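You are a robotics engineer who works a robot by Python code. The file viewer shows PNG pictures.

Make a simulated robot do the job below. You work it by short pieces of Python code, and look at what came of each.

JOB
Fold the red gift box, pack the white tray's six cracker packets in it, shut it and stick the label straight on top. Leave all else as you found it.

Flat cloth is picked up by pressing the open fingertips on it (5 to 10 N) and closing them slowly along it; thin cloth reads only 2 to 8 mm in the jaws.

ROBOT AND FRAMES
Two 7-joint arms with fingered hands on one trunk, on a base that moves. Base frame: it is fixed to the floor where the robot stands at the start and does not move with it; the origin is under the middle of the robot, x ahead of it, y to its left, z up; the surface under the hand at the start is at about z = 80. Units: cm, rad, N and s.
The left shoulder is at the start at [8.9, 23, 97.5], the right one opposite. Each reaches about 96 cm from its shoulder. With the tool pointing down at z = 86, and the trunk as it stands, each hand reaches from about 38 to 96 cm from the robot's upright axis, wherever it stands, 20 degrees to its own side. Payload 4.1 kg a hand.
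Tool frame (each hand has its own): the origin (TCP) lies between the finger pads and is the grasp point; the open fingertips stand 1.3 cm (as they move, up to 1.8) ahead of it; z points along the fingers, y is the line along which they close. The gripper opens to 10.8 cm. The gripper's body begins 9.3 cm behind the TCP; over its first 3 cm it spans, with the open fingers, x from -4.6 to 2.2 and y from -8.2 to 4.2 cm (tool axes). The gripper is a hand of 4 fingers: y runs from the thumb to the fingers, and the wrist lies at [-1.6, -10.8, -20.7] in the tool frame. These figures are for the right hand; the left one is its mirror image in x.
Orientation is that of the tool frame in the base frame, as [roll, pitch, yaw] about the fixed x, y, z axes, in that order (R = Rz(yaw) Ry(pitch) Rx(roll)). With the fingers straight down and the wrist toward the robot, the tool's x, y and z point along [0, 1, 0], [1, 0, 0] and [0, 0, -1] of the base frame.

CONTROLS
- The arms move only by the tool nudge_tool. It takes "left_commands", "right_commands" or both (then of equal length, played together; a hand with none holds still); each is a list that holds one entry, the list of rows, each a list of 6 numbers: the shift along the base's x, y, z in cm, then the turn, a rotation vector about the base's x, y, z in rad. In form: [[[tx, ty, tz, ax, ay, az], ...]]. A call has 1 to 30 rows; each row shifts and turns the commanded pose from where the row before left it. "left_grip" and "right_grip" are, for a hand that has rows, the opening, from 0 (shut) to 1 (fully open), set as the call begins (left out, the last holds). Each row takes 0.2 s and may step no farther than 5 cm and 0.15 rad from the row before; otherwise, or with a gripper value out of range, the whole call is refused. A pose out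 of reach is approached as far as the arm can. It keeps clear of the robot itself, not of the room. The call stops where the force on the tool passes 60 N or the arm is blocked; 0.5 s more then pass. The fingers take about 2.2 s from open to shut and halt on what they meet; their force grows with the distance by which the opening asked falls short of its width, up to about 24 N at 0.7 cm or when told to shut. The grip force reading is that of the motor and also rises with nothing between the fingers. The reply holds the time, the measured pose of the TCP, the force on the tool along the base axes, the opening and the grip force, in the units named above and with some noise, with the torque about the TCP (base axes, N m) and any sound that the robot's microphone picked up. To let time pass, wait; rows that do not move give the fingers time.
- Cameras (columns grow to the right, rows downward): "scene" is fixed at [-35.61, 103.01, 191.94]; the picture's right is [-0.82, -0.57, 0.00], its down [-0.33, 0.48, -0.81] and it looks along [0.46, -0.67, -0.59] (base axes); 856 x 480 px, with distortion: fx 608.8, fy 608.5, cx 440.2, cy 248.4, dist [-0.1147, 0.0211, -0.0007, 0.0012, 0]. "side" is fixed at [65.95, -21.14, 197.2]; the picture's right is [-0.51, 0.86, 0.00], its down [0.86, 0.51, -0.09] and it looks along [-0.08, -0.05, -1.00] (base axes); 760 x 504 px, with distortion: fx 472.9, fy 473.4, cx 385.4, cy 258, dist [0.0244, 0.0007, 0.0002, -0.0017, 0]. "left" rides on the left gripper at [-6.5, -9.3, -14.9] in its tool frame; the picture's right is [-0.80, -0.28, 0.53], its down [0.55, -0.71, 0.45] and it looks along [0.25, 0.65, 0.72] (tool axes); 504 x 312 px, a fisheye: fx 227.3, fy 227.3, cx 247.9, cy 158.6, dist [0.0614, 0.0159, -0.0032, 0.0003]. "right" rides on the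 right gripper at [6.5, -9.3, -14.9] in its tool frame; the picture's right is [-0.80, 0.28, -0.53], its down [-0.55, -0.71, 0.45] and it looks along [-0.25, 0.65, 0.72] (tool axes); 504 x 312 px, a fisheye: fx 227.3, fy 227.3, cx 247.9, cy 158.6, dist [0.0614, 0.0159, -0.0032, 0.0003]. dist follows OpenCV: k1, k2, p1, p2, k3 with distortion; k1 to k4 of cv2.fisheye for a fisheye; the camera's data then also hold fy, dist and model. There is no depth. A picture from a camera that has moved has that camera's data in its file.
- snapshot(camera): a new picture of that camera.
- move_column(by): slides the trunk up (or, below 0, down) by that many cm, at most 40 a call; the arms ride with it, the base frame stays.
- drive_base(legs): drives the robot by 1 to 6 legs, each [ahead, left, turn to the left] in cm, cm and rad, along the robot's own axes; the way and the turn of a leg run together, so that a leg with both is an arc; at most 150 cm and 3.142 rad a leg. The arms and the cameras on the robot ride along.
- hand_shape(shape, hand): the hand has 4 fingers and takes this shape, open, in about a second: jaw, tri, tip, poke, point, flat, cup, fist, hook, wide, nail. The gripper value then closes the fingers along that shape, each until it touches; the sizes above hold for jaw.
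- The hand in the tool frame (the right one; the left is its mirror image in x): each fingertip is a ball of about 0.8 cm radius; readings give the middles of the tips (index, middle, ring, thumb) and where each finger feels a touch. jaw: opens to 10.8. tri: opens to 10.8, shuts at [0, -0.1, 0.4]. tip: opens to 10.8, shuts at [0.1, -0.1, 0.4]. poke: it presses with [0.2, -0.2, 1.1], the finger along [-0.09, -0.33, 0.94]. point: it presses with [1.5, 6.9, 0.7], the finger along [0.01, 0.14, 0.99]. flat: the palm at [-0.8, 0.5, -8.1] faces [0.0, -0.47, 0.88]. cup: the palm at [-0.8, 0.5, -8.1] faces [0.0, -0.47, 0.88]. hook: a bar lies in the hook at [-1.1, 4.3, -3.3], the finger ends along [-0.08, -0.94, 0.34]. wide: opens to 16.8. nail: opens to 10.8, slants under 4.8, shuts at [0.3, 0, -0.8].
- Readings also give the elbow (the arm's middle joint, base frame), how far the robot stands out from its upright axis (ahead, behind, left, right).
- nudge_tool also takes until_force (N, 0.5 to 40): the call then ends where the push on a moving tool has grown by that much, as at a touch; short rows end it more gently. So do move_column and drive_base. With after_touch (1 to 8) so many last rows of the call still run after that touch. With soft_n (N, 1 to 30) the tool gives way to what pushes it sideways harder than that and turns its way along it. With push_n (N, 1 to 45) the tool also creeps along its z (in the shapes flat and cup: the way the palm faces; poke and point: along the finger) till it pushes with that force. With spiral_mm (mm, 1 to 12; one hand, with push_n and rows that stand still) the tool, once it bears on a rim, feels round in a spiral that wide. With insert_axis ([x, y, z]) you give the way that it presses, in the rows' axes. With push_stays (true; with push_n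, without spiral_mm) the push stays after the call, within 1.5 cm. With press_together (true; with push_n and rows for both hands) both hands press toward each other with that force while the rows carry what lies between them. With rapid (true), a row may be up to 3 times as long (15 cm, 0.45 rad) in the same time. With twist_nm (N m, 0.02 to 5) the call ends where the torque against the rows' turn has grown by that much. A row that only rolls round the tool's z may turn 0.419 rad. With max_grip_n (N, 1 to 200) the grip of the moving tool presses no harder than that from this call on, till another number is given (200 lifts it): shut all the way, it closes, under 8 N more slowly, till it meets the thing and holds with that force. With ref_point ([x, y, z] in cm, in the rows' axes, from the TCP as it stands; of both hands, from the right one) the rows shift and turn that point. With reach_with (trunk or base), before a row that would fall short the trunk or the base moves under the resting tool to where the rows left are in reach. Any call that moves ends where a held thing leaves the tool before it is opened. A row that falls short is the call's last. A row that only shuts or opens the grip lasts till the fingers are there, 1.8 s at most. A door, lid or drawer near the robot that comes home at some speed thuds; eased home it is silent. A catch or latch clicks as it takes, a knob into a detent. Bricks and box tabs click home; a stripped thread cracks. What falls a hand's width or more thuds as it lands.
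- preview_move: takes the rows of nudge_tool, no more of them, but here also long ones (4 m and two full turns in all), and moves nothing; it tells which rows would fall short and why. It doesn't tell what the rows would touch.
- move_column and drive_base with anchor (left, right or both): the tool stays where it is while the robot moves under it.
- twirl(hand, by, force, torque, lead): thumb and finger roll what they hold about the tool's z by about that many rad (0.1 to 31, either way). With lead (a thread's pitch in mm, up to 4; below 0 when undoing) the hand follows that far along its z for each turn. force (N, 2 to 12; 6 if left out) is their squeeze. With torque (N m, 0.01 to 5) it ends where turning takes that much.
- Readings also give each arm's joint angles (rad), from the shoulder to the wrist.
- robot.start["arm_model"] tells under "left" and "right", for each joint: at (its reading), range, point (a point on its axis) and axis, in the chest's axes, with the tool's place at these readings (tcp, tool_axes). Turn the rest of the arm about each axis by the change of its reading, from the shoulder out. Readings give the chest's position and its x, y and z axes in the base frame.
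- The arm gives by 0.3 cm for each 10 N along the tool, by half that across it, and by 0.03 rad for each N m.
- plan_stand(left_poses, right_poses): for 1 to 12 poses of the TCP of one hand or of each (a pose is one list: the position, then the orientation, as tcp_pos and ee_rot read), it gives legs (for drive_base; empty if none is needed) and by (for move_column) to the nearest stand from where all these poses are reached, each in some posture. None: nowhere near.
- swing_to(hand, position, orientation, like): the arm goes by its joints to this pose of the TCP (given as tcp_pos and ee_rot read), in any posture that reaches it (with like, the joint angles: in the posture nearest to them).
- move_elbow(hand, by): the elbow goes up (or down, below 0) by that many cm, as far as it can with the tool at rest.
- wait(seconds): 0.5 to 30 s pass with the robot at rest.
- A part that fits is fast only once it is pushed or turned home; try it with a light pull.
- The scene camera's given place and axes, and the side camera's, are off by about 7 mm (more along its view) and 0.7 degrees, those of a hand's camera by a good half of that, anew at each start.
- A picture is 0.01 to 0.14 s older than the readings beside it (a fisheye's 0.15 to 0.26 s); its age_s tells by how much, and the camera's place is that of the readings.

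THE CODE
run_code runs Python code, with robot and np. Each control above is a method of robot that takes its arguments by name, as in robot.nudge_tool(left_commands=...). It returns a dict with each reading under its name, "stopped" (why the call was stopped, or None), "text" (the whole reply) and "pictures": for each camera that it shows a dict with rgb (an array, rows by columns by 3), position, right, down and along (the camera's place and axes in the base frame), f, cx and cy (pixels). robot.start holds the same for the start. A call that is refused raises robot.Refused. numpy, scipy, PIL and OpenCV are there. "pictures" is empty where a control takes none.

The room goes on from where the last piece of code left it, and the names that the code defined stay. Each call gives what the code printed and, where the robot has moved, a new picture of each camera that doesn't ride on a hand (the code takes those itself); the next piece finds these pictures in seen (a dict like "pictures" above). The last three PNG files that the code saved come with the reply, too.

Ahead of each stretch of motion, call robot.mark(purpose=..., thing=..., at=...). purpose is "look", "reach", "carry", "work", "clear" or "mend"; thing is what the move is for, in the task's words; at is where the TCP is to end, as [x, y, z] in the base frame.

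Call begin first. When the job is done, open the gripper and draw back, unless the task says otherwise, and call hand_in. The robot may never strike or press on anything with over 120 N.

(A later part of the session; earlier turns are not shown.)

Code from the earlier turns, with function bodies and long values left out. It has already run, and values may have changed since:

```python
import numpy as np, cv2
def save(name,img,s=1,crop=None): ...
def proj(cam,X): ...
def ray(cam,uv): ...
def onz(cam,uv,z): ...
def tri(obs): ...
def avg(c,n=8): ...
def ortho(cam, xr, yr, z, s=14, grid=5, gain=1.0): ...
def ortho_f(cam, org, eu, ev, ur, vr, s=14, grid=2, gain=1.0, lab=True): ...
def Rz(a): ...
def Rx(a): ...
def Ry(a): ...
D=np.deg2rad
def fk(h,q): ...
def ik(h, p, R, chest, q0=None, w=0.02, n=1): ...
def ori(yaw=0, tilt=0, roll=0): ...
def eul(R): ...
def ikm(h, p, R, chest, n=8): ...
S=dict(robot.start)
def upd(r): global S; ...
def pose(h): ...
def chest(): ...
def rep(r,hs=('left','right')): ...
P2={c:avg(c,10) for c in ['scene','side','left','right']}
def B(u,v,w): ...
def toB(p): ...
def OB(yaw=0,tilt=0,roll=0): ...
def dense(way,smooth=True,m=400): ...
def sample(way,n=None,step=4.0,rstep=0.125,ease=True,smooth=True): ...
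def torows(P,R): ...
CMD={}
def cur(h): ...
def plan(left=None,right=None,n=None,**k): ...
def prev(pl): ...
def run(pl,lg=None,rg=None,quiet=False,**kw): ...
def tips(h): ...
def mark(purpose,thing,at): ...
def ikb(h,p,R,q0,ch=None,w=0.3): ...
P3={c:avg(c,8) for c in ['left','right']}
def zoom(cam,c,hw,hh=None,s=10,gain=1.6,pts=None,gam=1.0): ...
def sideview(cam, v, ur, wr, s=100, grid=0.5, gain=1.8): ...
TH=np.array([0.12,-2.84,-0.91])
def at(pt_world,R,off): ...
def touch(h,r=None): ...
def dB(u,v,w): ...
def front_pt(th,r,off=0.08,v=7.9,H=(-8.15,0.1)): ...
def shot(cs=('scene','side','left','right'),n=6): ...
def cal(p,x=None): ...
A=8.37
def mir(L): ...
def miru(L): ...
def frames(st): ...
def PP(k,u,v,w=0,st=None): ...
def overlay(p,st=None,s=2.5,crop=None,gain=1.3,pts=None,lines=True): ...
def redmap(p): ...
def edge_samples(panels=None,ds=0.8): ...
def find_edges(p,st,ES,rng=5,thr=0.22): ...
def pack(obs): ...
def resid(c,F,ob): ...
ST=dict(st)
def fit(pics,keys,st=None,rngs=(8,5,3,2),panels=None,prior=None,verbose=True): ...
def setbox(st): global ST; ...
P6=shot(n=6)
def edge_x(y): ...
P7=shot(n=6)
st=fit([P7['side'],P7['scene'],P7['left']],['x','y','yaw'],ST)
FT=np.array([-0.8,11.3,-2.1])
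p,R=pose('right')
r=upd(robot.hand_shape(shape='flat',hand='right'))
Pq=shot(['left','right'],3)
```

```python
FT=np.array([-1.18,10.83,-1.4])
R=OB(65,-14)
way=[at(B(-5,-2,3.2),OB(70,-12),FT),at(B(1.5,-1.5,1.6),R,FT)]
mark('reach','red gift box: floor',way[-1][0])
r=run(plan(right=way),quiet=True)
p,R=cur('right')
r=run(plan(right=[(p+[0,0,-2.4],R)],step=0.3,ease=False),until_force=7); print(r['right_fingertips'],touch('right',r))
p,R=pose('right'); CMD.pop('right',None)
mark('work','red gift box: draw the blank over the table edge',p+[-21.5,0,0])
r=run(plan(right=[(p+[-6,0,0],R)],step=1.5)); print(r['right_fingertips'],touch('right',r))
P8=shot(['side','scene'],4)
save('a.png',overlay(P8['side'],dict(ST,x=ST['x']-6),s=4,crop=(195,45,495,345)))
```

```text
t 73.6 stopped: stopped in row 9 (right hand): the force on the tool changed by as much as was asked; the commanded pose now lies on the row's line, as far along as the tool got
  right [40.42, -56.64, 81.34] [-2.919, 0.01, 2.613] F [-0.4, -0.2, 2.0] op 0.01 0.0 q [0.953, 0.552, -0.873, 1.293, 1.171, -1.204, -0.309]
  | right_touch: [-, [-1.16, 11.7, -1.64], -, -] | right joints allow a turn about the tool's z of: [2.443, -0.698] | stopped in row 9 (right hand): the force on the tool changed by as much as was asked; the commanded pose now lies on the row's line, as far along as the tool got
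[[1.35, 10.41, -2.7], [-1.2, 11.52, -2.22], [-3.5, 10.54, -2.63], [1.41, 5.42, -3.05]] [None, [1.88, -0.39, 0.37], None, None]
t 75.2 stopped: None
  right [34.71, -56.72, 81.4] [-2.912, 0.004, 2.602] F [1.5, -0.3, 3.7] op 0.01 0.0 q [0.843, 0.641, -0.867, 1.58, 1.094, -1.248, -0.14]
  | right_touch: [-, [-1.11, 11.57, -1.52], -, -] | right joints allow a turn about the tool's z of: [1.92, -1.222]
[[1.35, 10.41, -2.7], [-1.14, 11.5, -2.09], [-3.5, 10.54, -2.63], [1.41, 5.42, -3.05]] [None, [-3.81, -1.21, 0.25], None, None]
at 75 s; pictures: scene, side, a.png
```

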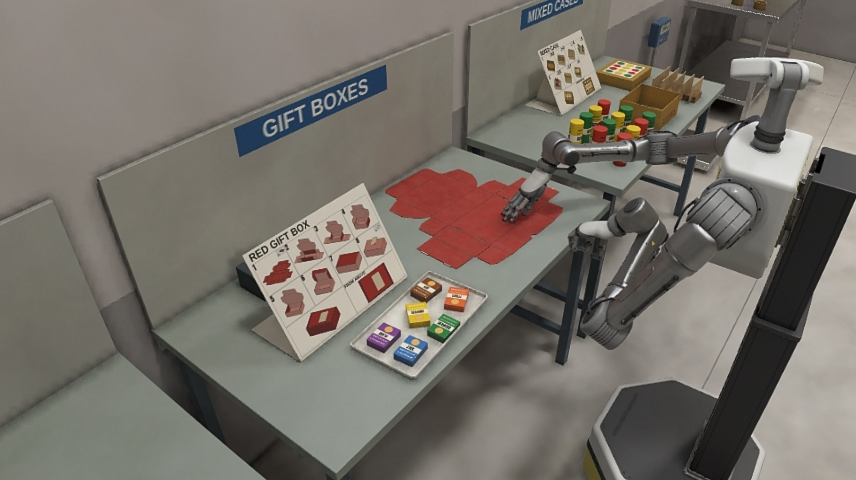

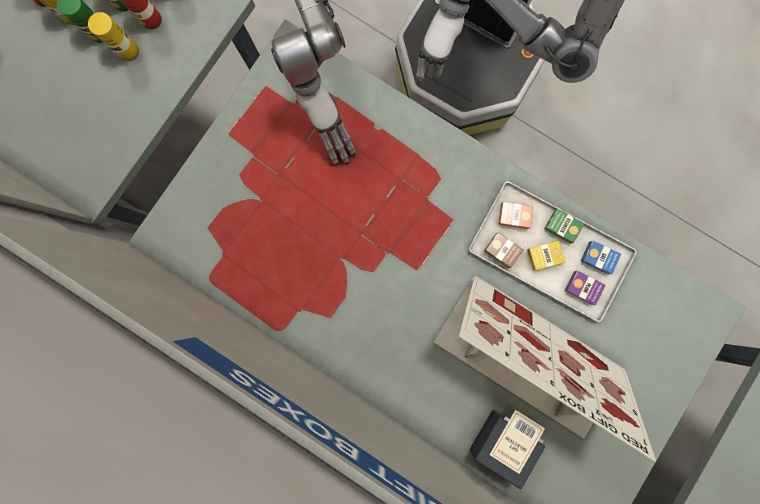

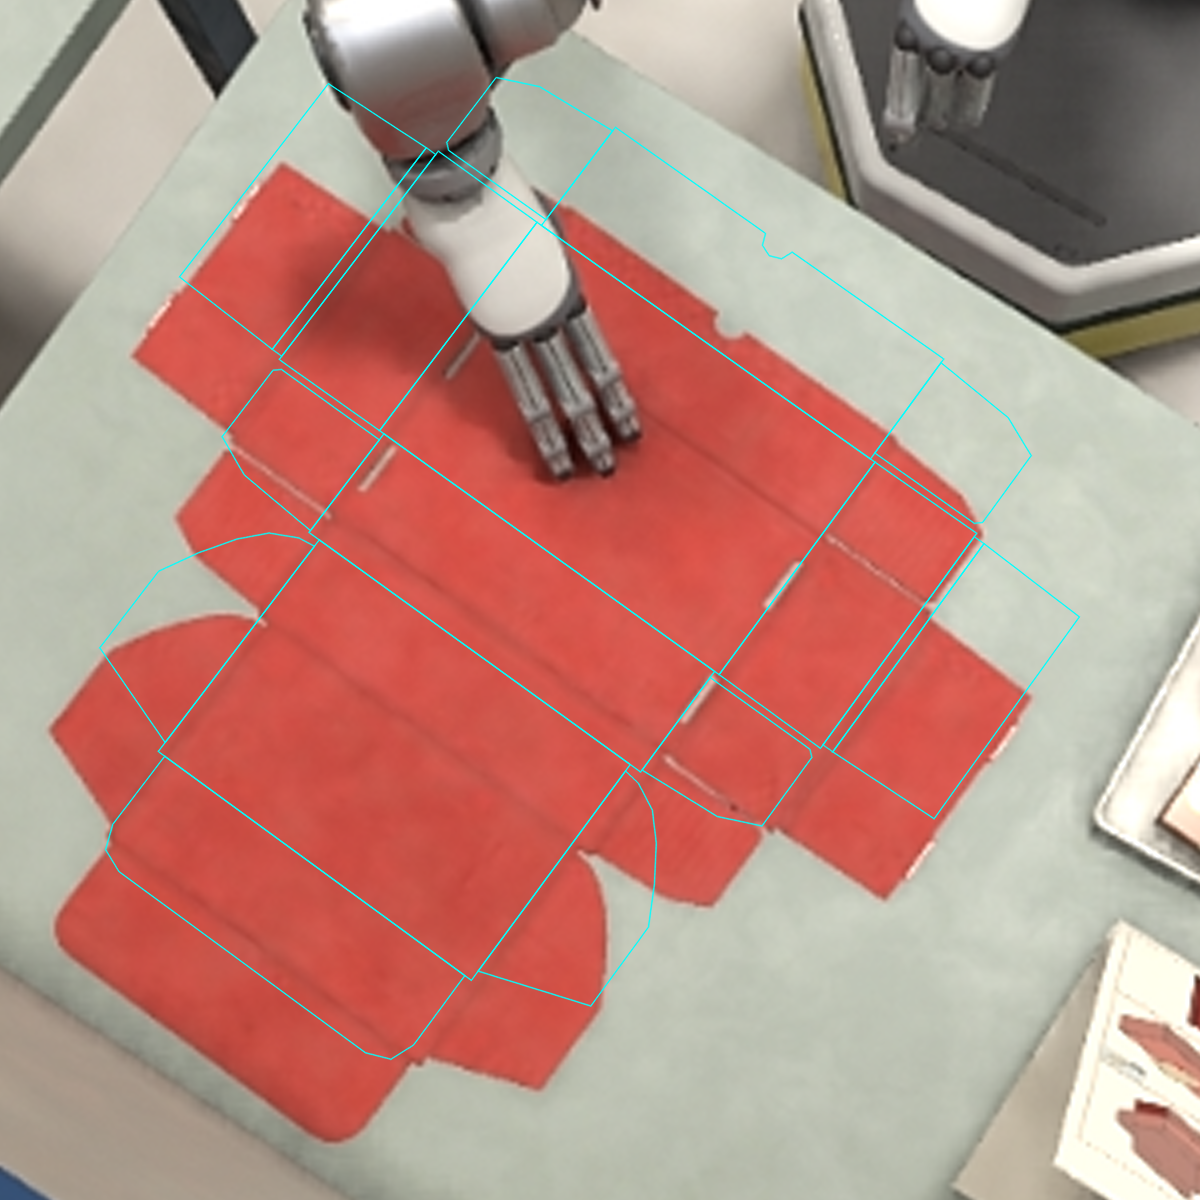

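```python
mark('mend','red gift box: draw the blank over the table edge',pose('right')[0]+[-3,0,-0.8])
p,R=pose('right'); CMD.pop('right',None)
c=p+R@np.array([-1.14,11.5,-2.09]); R2=OB(65,-4)
r=run(plan(right=[at(c+[0,0,-0.45],R2,[-1.14,11.5,-2.09])],n=5)); print(r['right_fingertips'],touch('right',r))
r=upd(robot.wait(seconds=0.5)); print(r['right_mean force'])
```

```text
t 76.7 stopped: None
  right [34.6, -56.85, 79.24] [-3.085, 0.0, 2.614] F [-0.1, -1.9, 6.9] op 0.01 0.0 q [0.737, 0.661, -0.806, 1.6, 1.108, -1.075, -0.237]
  | right_touch: [-, [-1.17, 11.57, -1.7], -, -] | right joints allow a turn about the tool's z of: [2.618, -1.396]
[[1.35, 10.41, -2.7], [-1.17, 11.47, -2.12], [-3.5, 10.54, -2.63], [1.41, 5.42, -3.05]] [None, [-3.96, -1.27, 0.28], None, None]
[0.69, -1.85, 6.81]
at 77 s; pictures: scene, side
```

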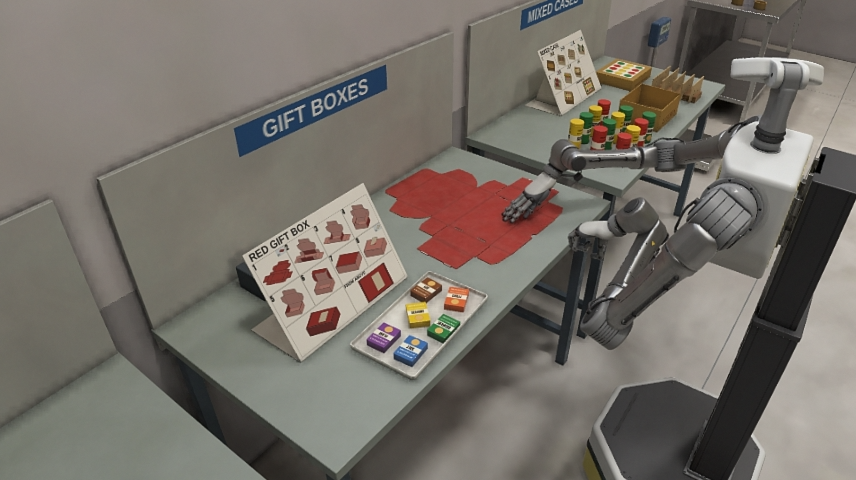

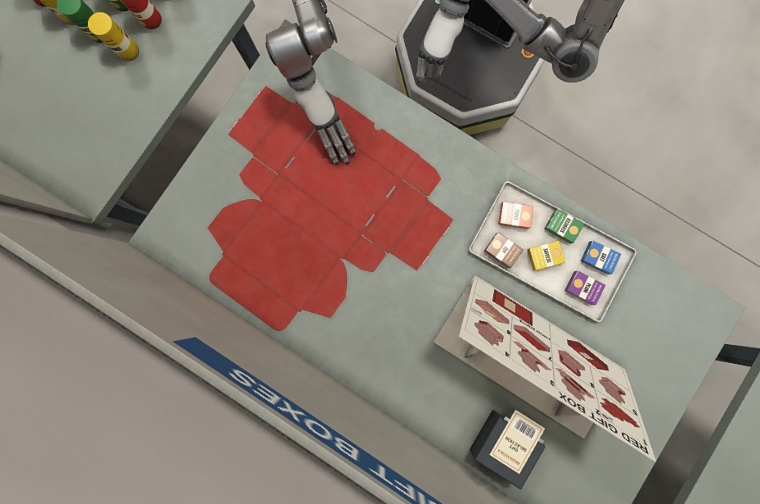

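```python
p,R=cur('right')
r=run(plan(right=[(p+[-0.6,0,-0.25],R),(p+[-2.2,0,-0.25],R)],n=4,ease=False)); print(r['right_fingertips'],touch('right',r))
r=upd(robot.wait(seconds=0.5)); print(r['right_mean force'])
P8=shot(['side','scene'],4)
st=fit(list(P8.values()),['x','y','yaw'])
save('a.png',overlay(P8['side'],ST,s=4,crop=(195,45,495,345)))
```

```text
t 78.4 stopped: None
  right [32.55, -56.64, 79.19] [-3.09, 0.003, 2.613] F [2.7, -0.3, 8.3] op 0.01 0.1 q [0.695, 0.684, -0.806, 1.682, 1.07, -1.075, -0.188]
  | right_touch: [-, [-1.25, 11.53, -1.71], -, -] | right joints allow a turn about the tool's z of: [2.443, -2.793]
[[1.35, 10.41, -2.7], [-1.25, 11.65, -2.23], [-3.5, 10.54, -2.63], [1.41, 5.42, -3.05]] [None, [-5.96, -1.33, 0.31], None, None]
[3.3, -0.12, 8.19]
[234, 232] {'x': np.float64(45.17), 'y': np.float64(-46.48), 'yaw': np.float64(-5.44)} res 0.14
at 79 s; pictures: scene, side, a.png
```

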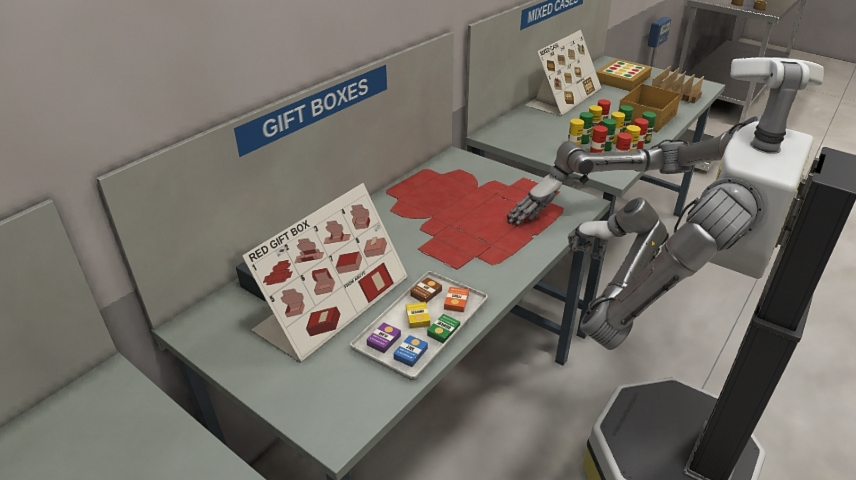

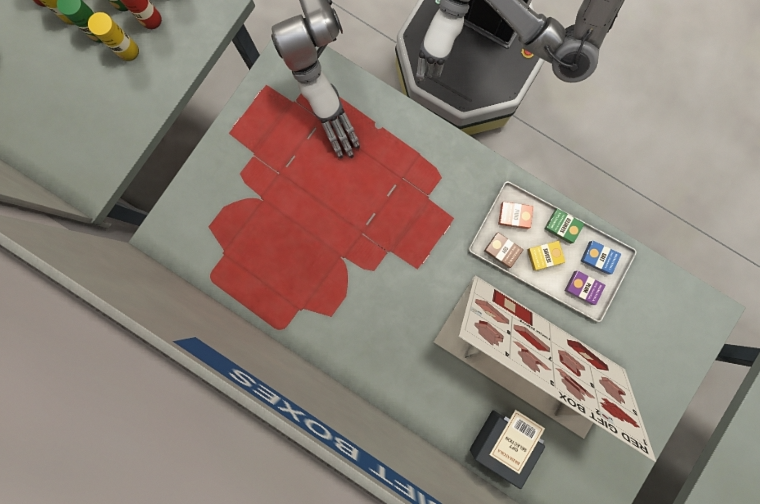

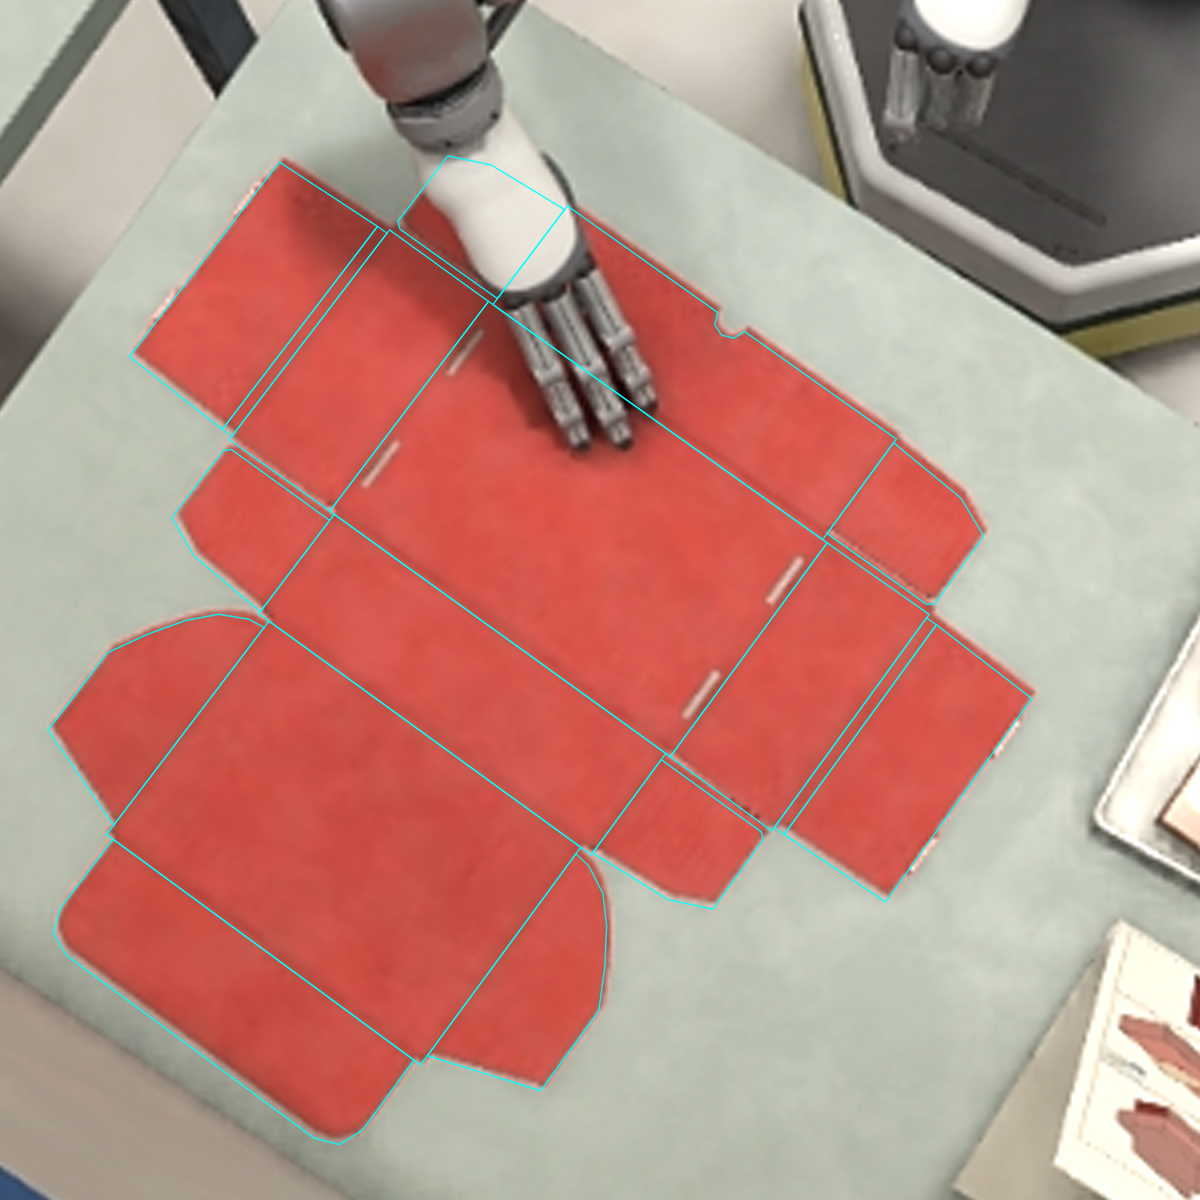

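```python
setbox(st)
IXo={'right':np.array([-0.07,5.71,0.36]),'left':np.array([0.07,5.71,0.36])}
RL=OB(-8,-5); RR=OB(8,-5)
wl=[at(B(9.6,26,3.2),RL,IXo['left'])]; wr=[(pose('right')[0]+[1,-2,3.5],OB(58,-5)),at(B(9.6,-26,3.2),RR,IXo['right'])]
wl=[(pose('left')[0]+[12,6,4],OB(5,0))]+wl
pl=plan(left=wl,right=wr); prev(pl)
for h,w in (('left',wl),('right',wr)):
    q,e,m,pts=ikb(h,w[-1][0]+[0,0,-2.5],w[-1][1],S[h+'_joint angles']); print(np.round(q,2),e,np.round(pts[3]))
```

```text
14 rows: every row is in reach
left fingertips at the last pose, as now bent (base frame): [[54.4, -21.1, 84.6], [52.0, -19.4, 89.2], [52.1, -17.6, 90.1], [49.1, -19.6, 85.2]]
right fingertips at the last pose, as now bent (base frame): [[56.8, -71.8, 85.5], [58.1, -74.2, 84.9], [57.2, -76.5, 85.4], [51.9, -71.9, 86.3]]
[ 1.07  0.53 -1.03  0.93  0.98 -0.89  0.4 ] 0.00019509822531746265 [ 11.  -8. 108.]
[ 0.94  0.78 -1.05  1.24  0.89 -0.92  0.68] 0.00016958473091052462 [  5. -86. 108.]
at 79 s; pictures: scene, side
```

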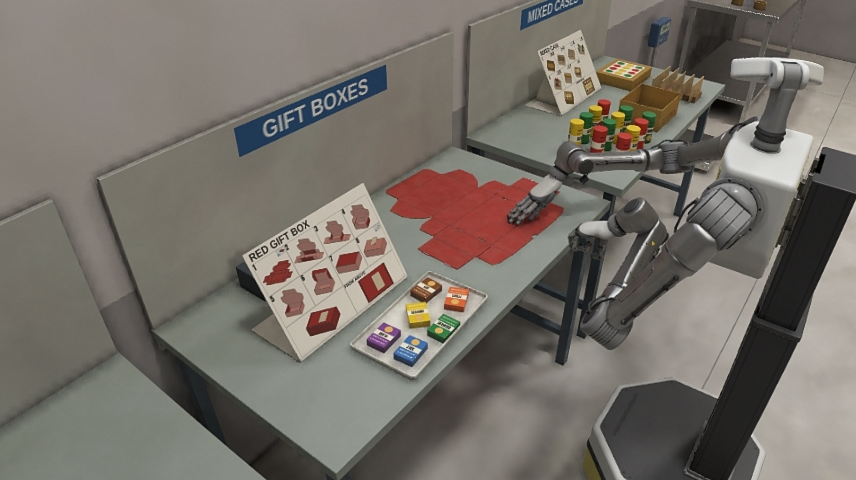

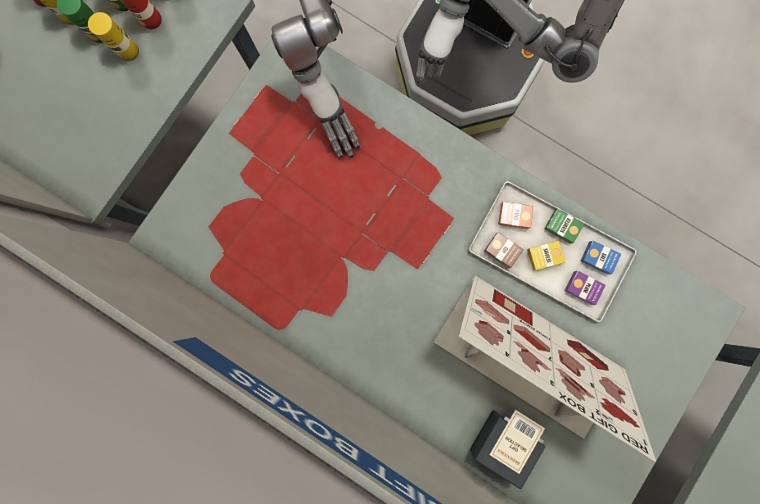

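```python
mark('reach','red gift box: rear edges of the side flaps',wl[-1][0])
r=run(pl,lg=1.0,quiet=True); print(r['stopped'])
r=upd(robot.hand_shape(shape='nail',hand='right'))
for h in ('left','right'): print(h,S[h+'_fingertips'],toB(tips(h)).round(2))
IXo={h:np.array(S[h+'_fingertips'][0]) for h in ('left','right')}
pl=plan(left=[at(B(9.4,26,1.05),RL,IXo['left'])],right=[at(B(9.4,-26,1.05),RR,IXo['right'])],n=4)
r=run(pl,until_force=3,quiet=True); print(r['stopped'])
r=upd(robot.nudge_tool(left_commands=[[[0]*6]*6],right_commands=[[[0]*6]*6],push_n=3)); CMD.clear(); rep(r)
for h in ('left','right'): print(h,toB(tips(h)).round(2),touch(h,r))
P8=shot(['left','right'],4)
save('a.png',overlay(P8['left'])); save('b.png',overlay(P8['right']))
```

```text
None
left [[0.04, 6.02, 0.3], [0.93, -0.44, -5.11], [2.71, -0.86, -6.0], [0.71, -6.06, 0.21]] [[10.02 26.01  3.06]
 [ 4.24 27.74  9.01]
 [ 4.15 29.55  9.92]
 [-1.79 28.34  4.19]]
right [[-0.01, 5.95, 0.24], [-1.03, -0.38, -4.45], [-2.65, -0.84, -5.35], [-0.72, -5.79, 0.31]] [[  9.28 -26.03   3.  ]
 [  3.67 -27.88   8.32]
 [  3.55 -29.53   9.27]
 [ -2.18 -28.44   4.14]]
None
t 87.4 stopped: None
  left [51.11, -20.1, 81.32] [-3.061, 0.004, 1.337] F [-0.8, 0.6, 4.0] op 10.03 0.0 q [0.962, 0.468, -0.747, 0.974, 0.782, -1.009, 0.321]
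  right [45.81, -73.59, 81.41] [-3.044, 0.002, 1.623] F [0.2, 0.4, 1.5] op 10.06 0.0 q [0.787, 0.648, -0.667, 1.258, 0.7, -1.121, 0.501]
  | left_mean force: [-0.34, 0.05, 1.42] | left_touch: [[-0.15, 6.44, 0.82], -, -, -] | right_mean force: [-0.15, -0.24, 1.83] | right_touch: [[0.01, 6.44, 0.8], -, -, -] | left joints allow a turn about the tool's z of: [0.524, -1.047] | right joints allow a turn about the tool's z of: [1.571, -0.873]
left [[ 9.45 25.96  0.54]
 [ 3.51 27.77  6.45]
 [ 3.42 29.59  7.36]
 [-2.49 28.37  1.6 ]] [[9.68, 25.79, -0.02], None, None, None]
right [[  9.33 -25.97   0.62]
 [  3.47 -27.92   6.58]
 [  3.5  -29.61   7.43]
 [ -2.72 -28.54   1.8 ]] [[9.47, -25.99, -0.01], None, None, None]
at 88 s; pictures: scene, side, a.png, b.png
```

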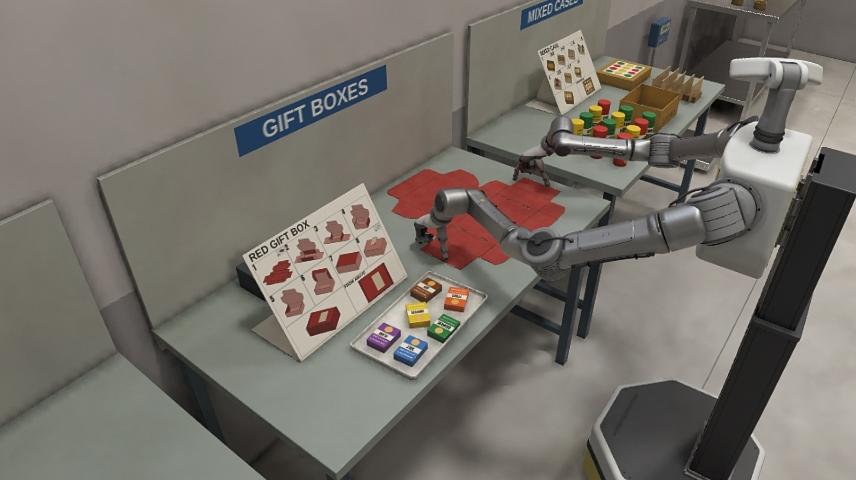

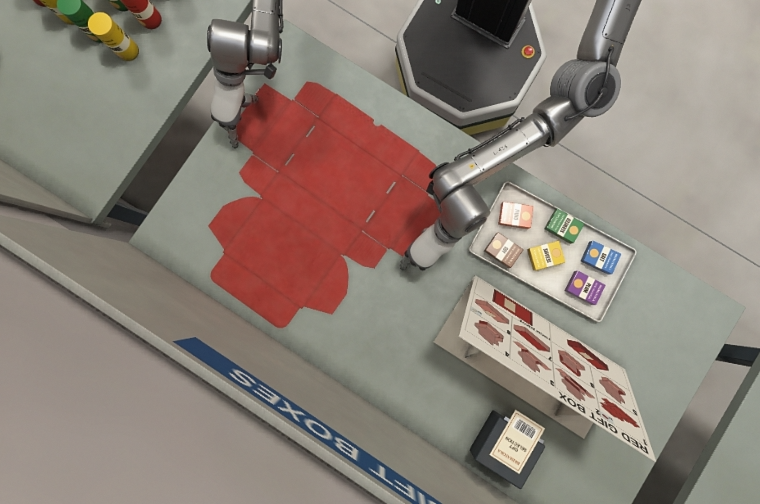

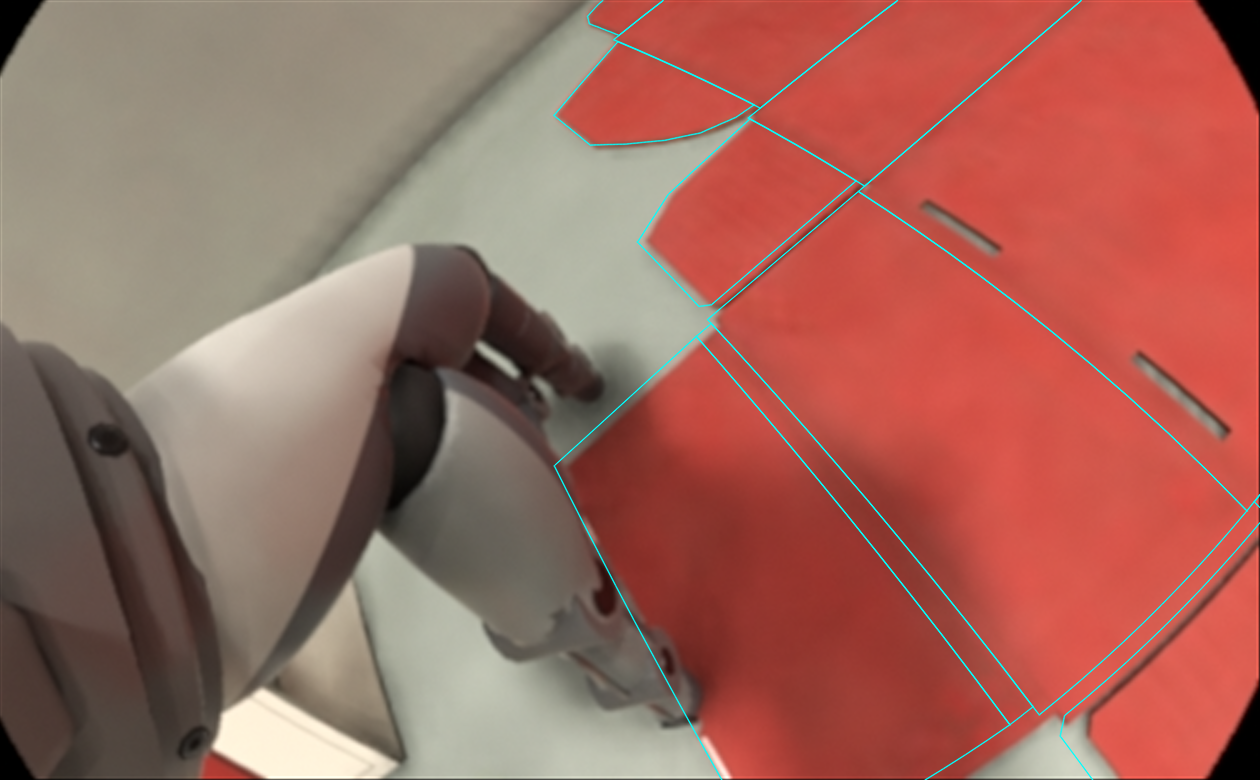

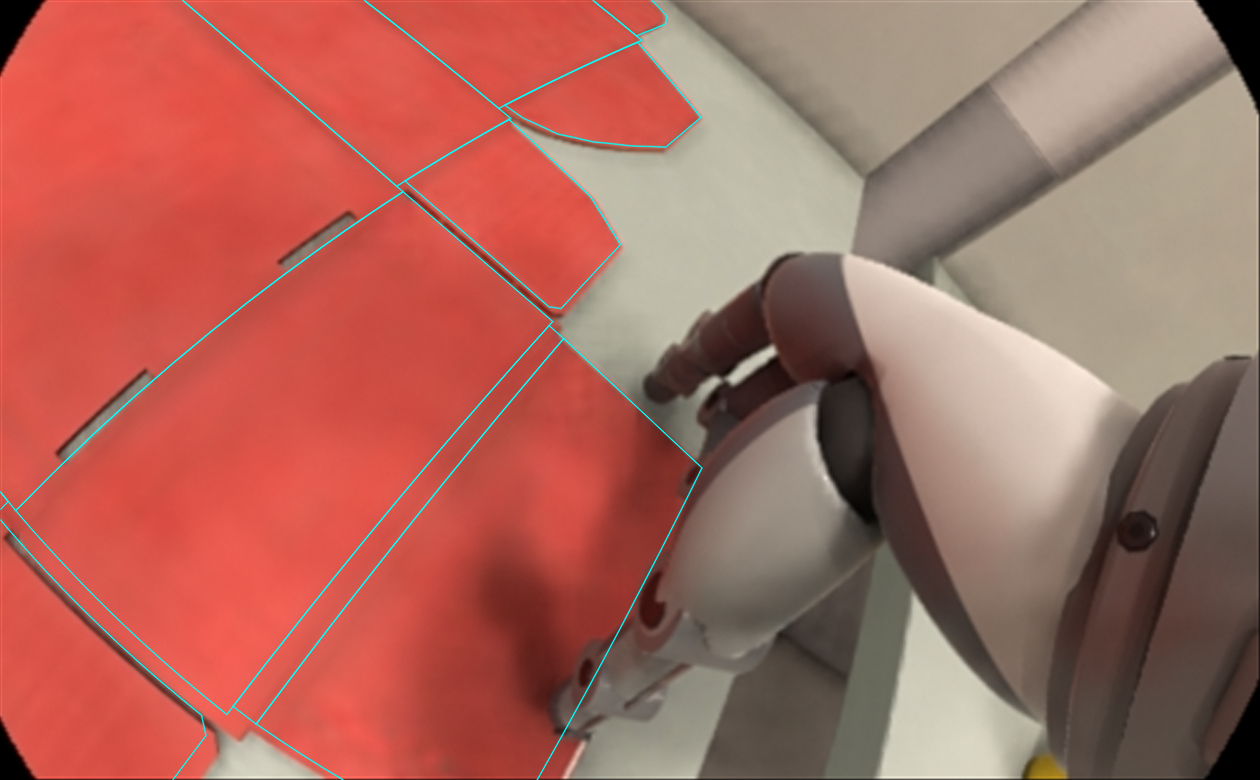

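```python
st=fit(list(shot(['side','scene'],4).values())+list(P8.values()),['x','y','yaw']); setbox(st)
goal=np.array([24.05,-46.5,80]); Rg=Rz(D(-2.35)); W={}
for h,v in (('left',26),('right',-26)):
    p,R=pose(h); t=tips(h)[0]; tg=goal+Rg@np.array([8.45,v,0]); d=tg-t; d[2]=0; W[h]=[(p+d,R)]; print(d)
mark('work','red gift box: pull the blank over the table edge',W['left'][0][0])
r=run(plan(**W,step=1.3),push_n=3)
for h in ('left','right'): print(h,tips(h)[0].round(2),r.get(h+'_touch'))
P9=shot(n=5)
st=fit(list(P9.values()),['x','y','yaw'],dict(ST,x=24.05,y=-46.5,yaw=-2.35))
save('a.png',overlay(P9['left'],st)); save('b.png',overlay(P9['right'],st))
```

```text
[185, 187, 50, 48] {'x': np.float64(44.79), 'y': np.float64(-46.86), 'yaw': np.float64(-4.89)} res 0.2
[-23.48620154   0.66891011   0.        ]
[-20.56500932   0.3938865    0.        ]
t 95.0 stopped: None
  left [27.61, -19.69, 81.5] [-3.056, 0.001, 1.339] F [0.2, 0.0, 0.5] op 9.97 0.1 q [0.44, 0.735, -0.661, 2.004, 0.515, -1.351, 0.702]
  right [25.31, -73.14, 81.68] [-3.046, 0.001, 1.626] F [0.2, 0.1, 2.1] op 9.92 0.1 q [0.321, 0.862, -0.553, 2.049, 0.534, -1.335, 0.775]
  | left_touch: [[-0.08, 5.52, 1.05], -, -, -] | right_touch: [[0.41, 5.63, 1.21], -, -, -] | left joints allow a turn about the tool's z of: [3.84, -1.047] | right joints allow a turn about the tool's z of: [1.047, -3.84]
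left [ 32.79 -20.93  80.54] [[-0.08, 5.52, 1.05], None, None, None]
right [ 30.43 -72.71  80.68] [[0.41, 5.63, 1.21], None, None, None]
[162, 160, 49, 48] {'x': np.float64(22.99), 'y': np.float64(-46.33), 'yaw': np.float64(-2.94)} res 0.27
at 96 s; pictures: scene, side, a.png, b.png
```

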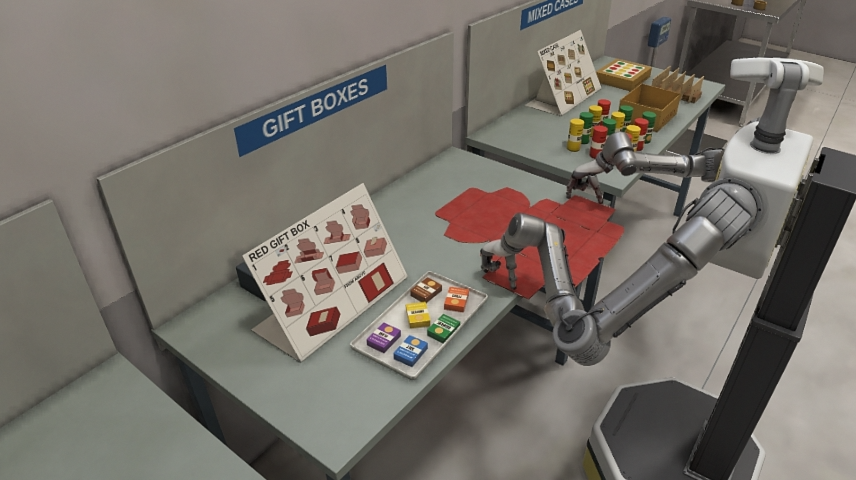

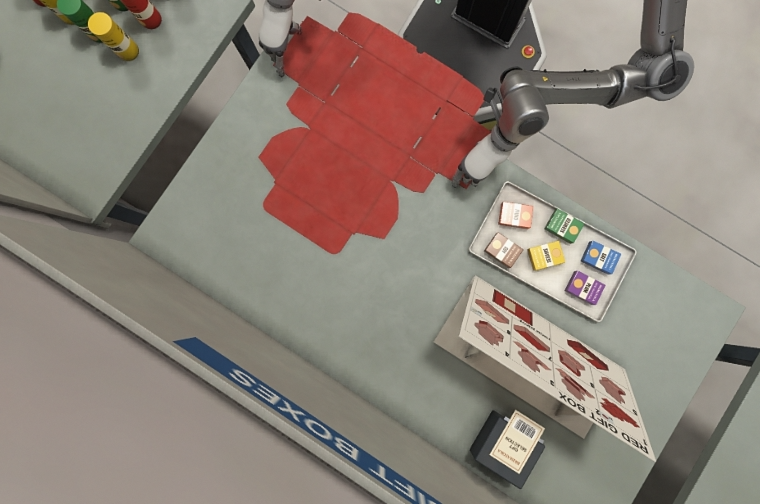

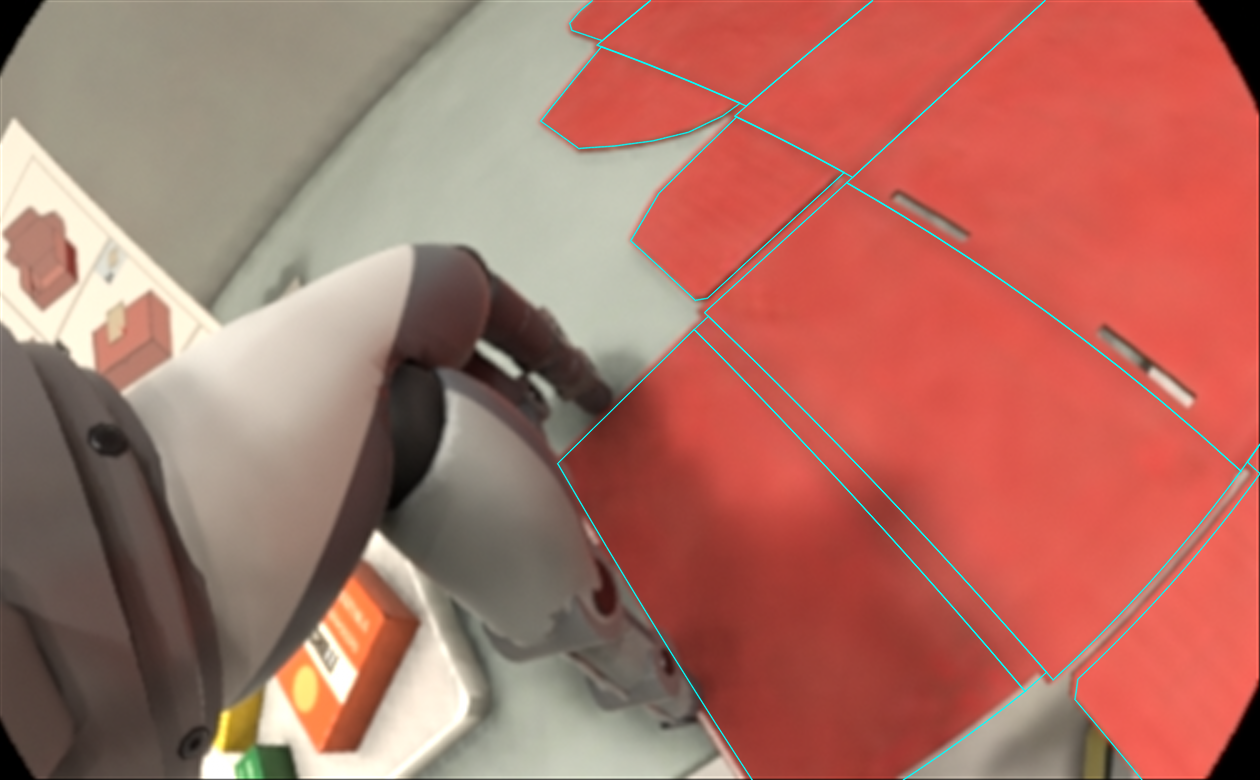

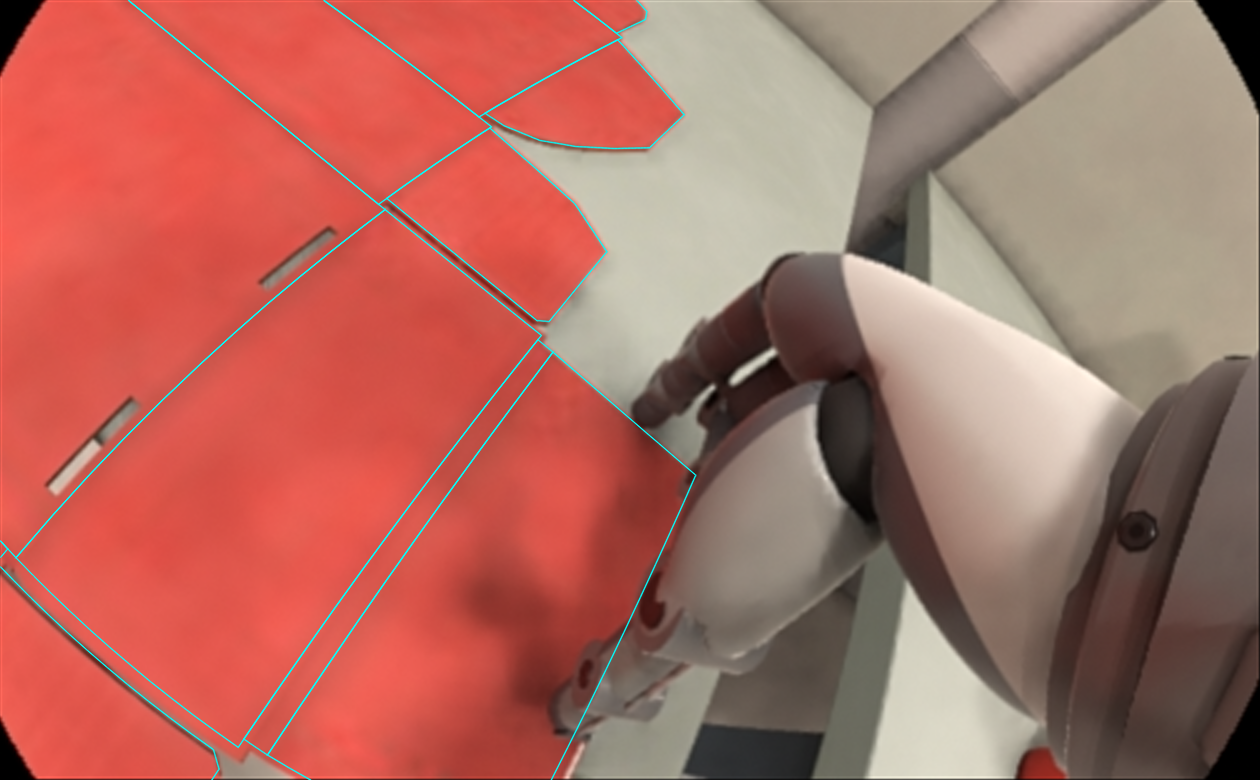

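```python
st=fit(list(P9.values()),['x','y','yaw','front'],st); setbox(st)
print('edge u',[round(toB([edge_x(y),y,80])[0],2) for y in (-20,-46,-72)])
RF=OB(-8,26)
pL,RLc=pose('left'); pR,RRc=pose('right')
wl=[(pL+[0.3,0,2.0],RLc),at(B(-10,16,5.0),OB(-8,10),TH),at(B(-18.6,9,2.0),OB(-8,22),TH),at(B(-18.6,8,-1.7),RF,TH)]
wr=[(pR+[0.3,0,2.0],RRc),(B(3,-15,5),OB(50,0)),(B(3,-5,2.2),OB(90,0))]
pl=plan(left=wl,right=wr); prev(pl)
def fball(th,r=7.0,v=8,off=0.95): return front_pt(th,r,off=off,v=v,H=(-A,0.1))
prev(plan(left=wl+[at(fball(th),RF,TH) for th in range(-10,131,10)]));
```

```text
[161, 160, 49, 48] {'x': np.float64(23.0), 'y': np.float64(-46.33), 'yaw': np.float64(-2.95), 'front': np.float64(1.86)} res 0.24
edge u [np.float64(-4.63), np.float64(-4.35), np.float64(-4.08)]
15 rows: every row is in reach
left fingertips at the last pose, as now bent (base frame): [[12.6, -38.9, 80.7], [5.5, -36.5, 83.3], [5.1, -34.7, 83.9], [2.6, -36.2, 76.0]]
right fingertips at the last pose, as now bent (base frame): [[25.9, -46.5, 81.5], [26.7, -52.0, 87.3], [28.4, -52.4, 88.2], [26.1, -57.7, 82.0]]
16 rows: every row is in reach
left fingertips at the last pose, as now bent (base frame): [[26.6, -39.6, 88.5], [19.4, -37.2, 91.0], [19.0, -35.4, 91.7], [16.6, -36.9, 83.8]]
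at 99 s; pictures: scene, side
```

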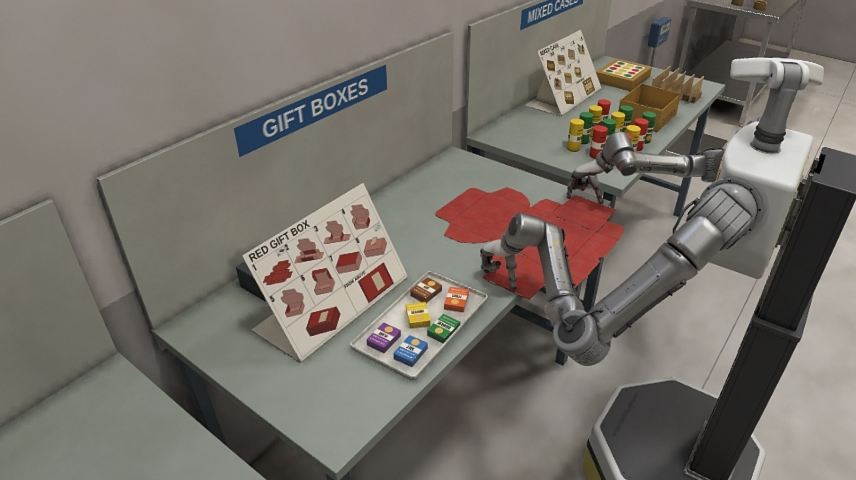

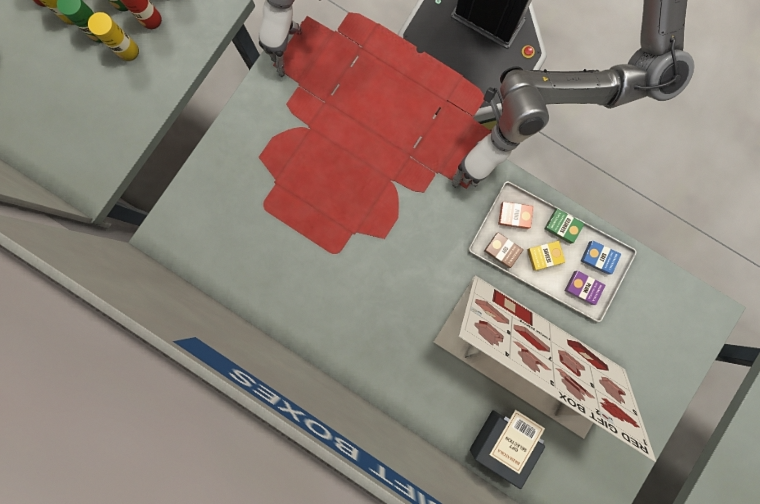

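```python
RF=OB(-8,32)
wl=[(pL+[0.3,0,2.0],RLc),at(B(-10,16,5.0),OB(-8,12),TH),at(B(-18.3,9,2.0),OB(-8,27),TH),at(B(-18.0,8,-1.4),RF,TH)]
mark('reach','red gift box: front wall, from below',wl[-1][0])
r=run(plan(left=wl,right=wr),lg=0.36,rg=1.0); print(toB(tips('left')).round(2),toB(tips('right')).round(2))
p,R=cur('right')
mark('work','red gift box: hold the floor',p+[0,0,-1])
r=run(plan(right=[(p+[0,0,-1.5],R)],step=0.3,ease=False),until_force=4,quiet=True)
r=upd(robot.nudge_tool(right_commands=[[[0]*6]*3],push_n=12,push_stays=True)); CMD.pop('right',None); rep(r,['right'])
Pq=shot(['left','right'],4); save('a.png',overlay(Pq['left'])); save('b.png',overlay(Pq['right']))
```

```text
t 102.7 stopped: None
  left [8.33, -37.97, 79.53] [2.588, -0.005, 1.375] F [-0.2, 0.4, -0.1] op 3.86 0.1 q [-0.056, 0.464, -1.152, 2.115, -0.96, -1.087, 1.243]
  right [25.88, -51.6, 82.22] [-3.134, -0.005, 3.086] F [-0.3, 0.7, 0.3] op 10.32 0.0 q [0.752, 0.717, -0.853, 1.822, 1.358, -1.152, -0.538]
  | left joints allow a turn about the tool's z of: [3.316, -1.047] | right joints allow a turn about the tool's z of: [2.443, -2.793]
[[-13.23   7.21   1.59]
 [-17.98   8.93   3.65]
 [-18.48  10.73   4.23]
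 [-17.85   8.14  -1.12]] [[  3.01   0.62   1.64]
 [  4.2   -5.47   7.37]
 [  5.88  -5.77   8.19]
 [  3.85 -11.23   2.05]]
t 105.4 stopped: None
  right [25.76, -51.52, 81.16] [-3.14, -0.002, 3.085] F [-0.4, -0.4, 11.1] op 10.23 0.1 q [0.74, 0.707, -0.859, 1.801, 1.353, -1.136, -0.56]
  | left_mean force: [-0.3, -0.08, -0.06] | right_mean force: [-0.44, -0.35, 9.0] | right_still pressing with: 12 | right_touch: [[-0.01, 6.23, 0.82], -, -, [-0.82, -6.26, 0.83]] | right joints allow a turn about the tool's z of: [2.618, -2.793]
at 105 s; pictures: scene, side, a.png, b.png
```

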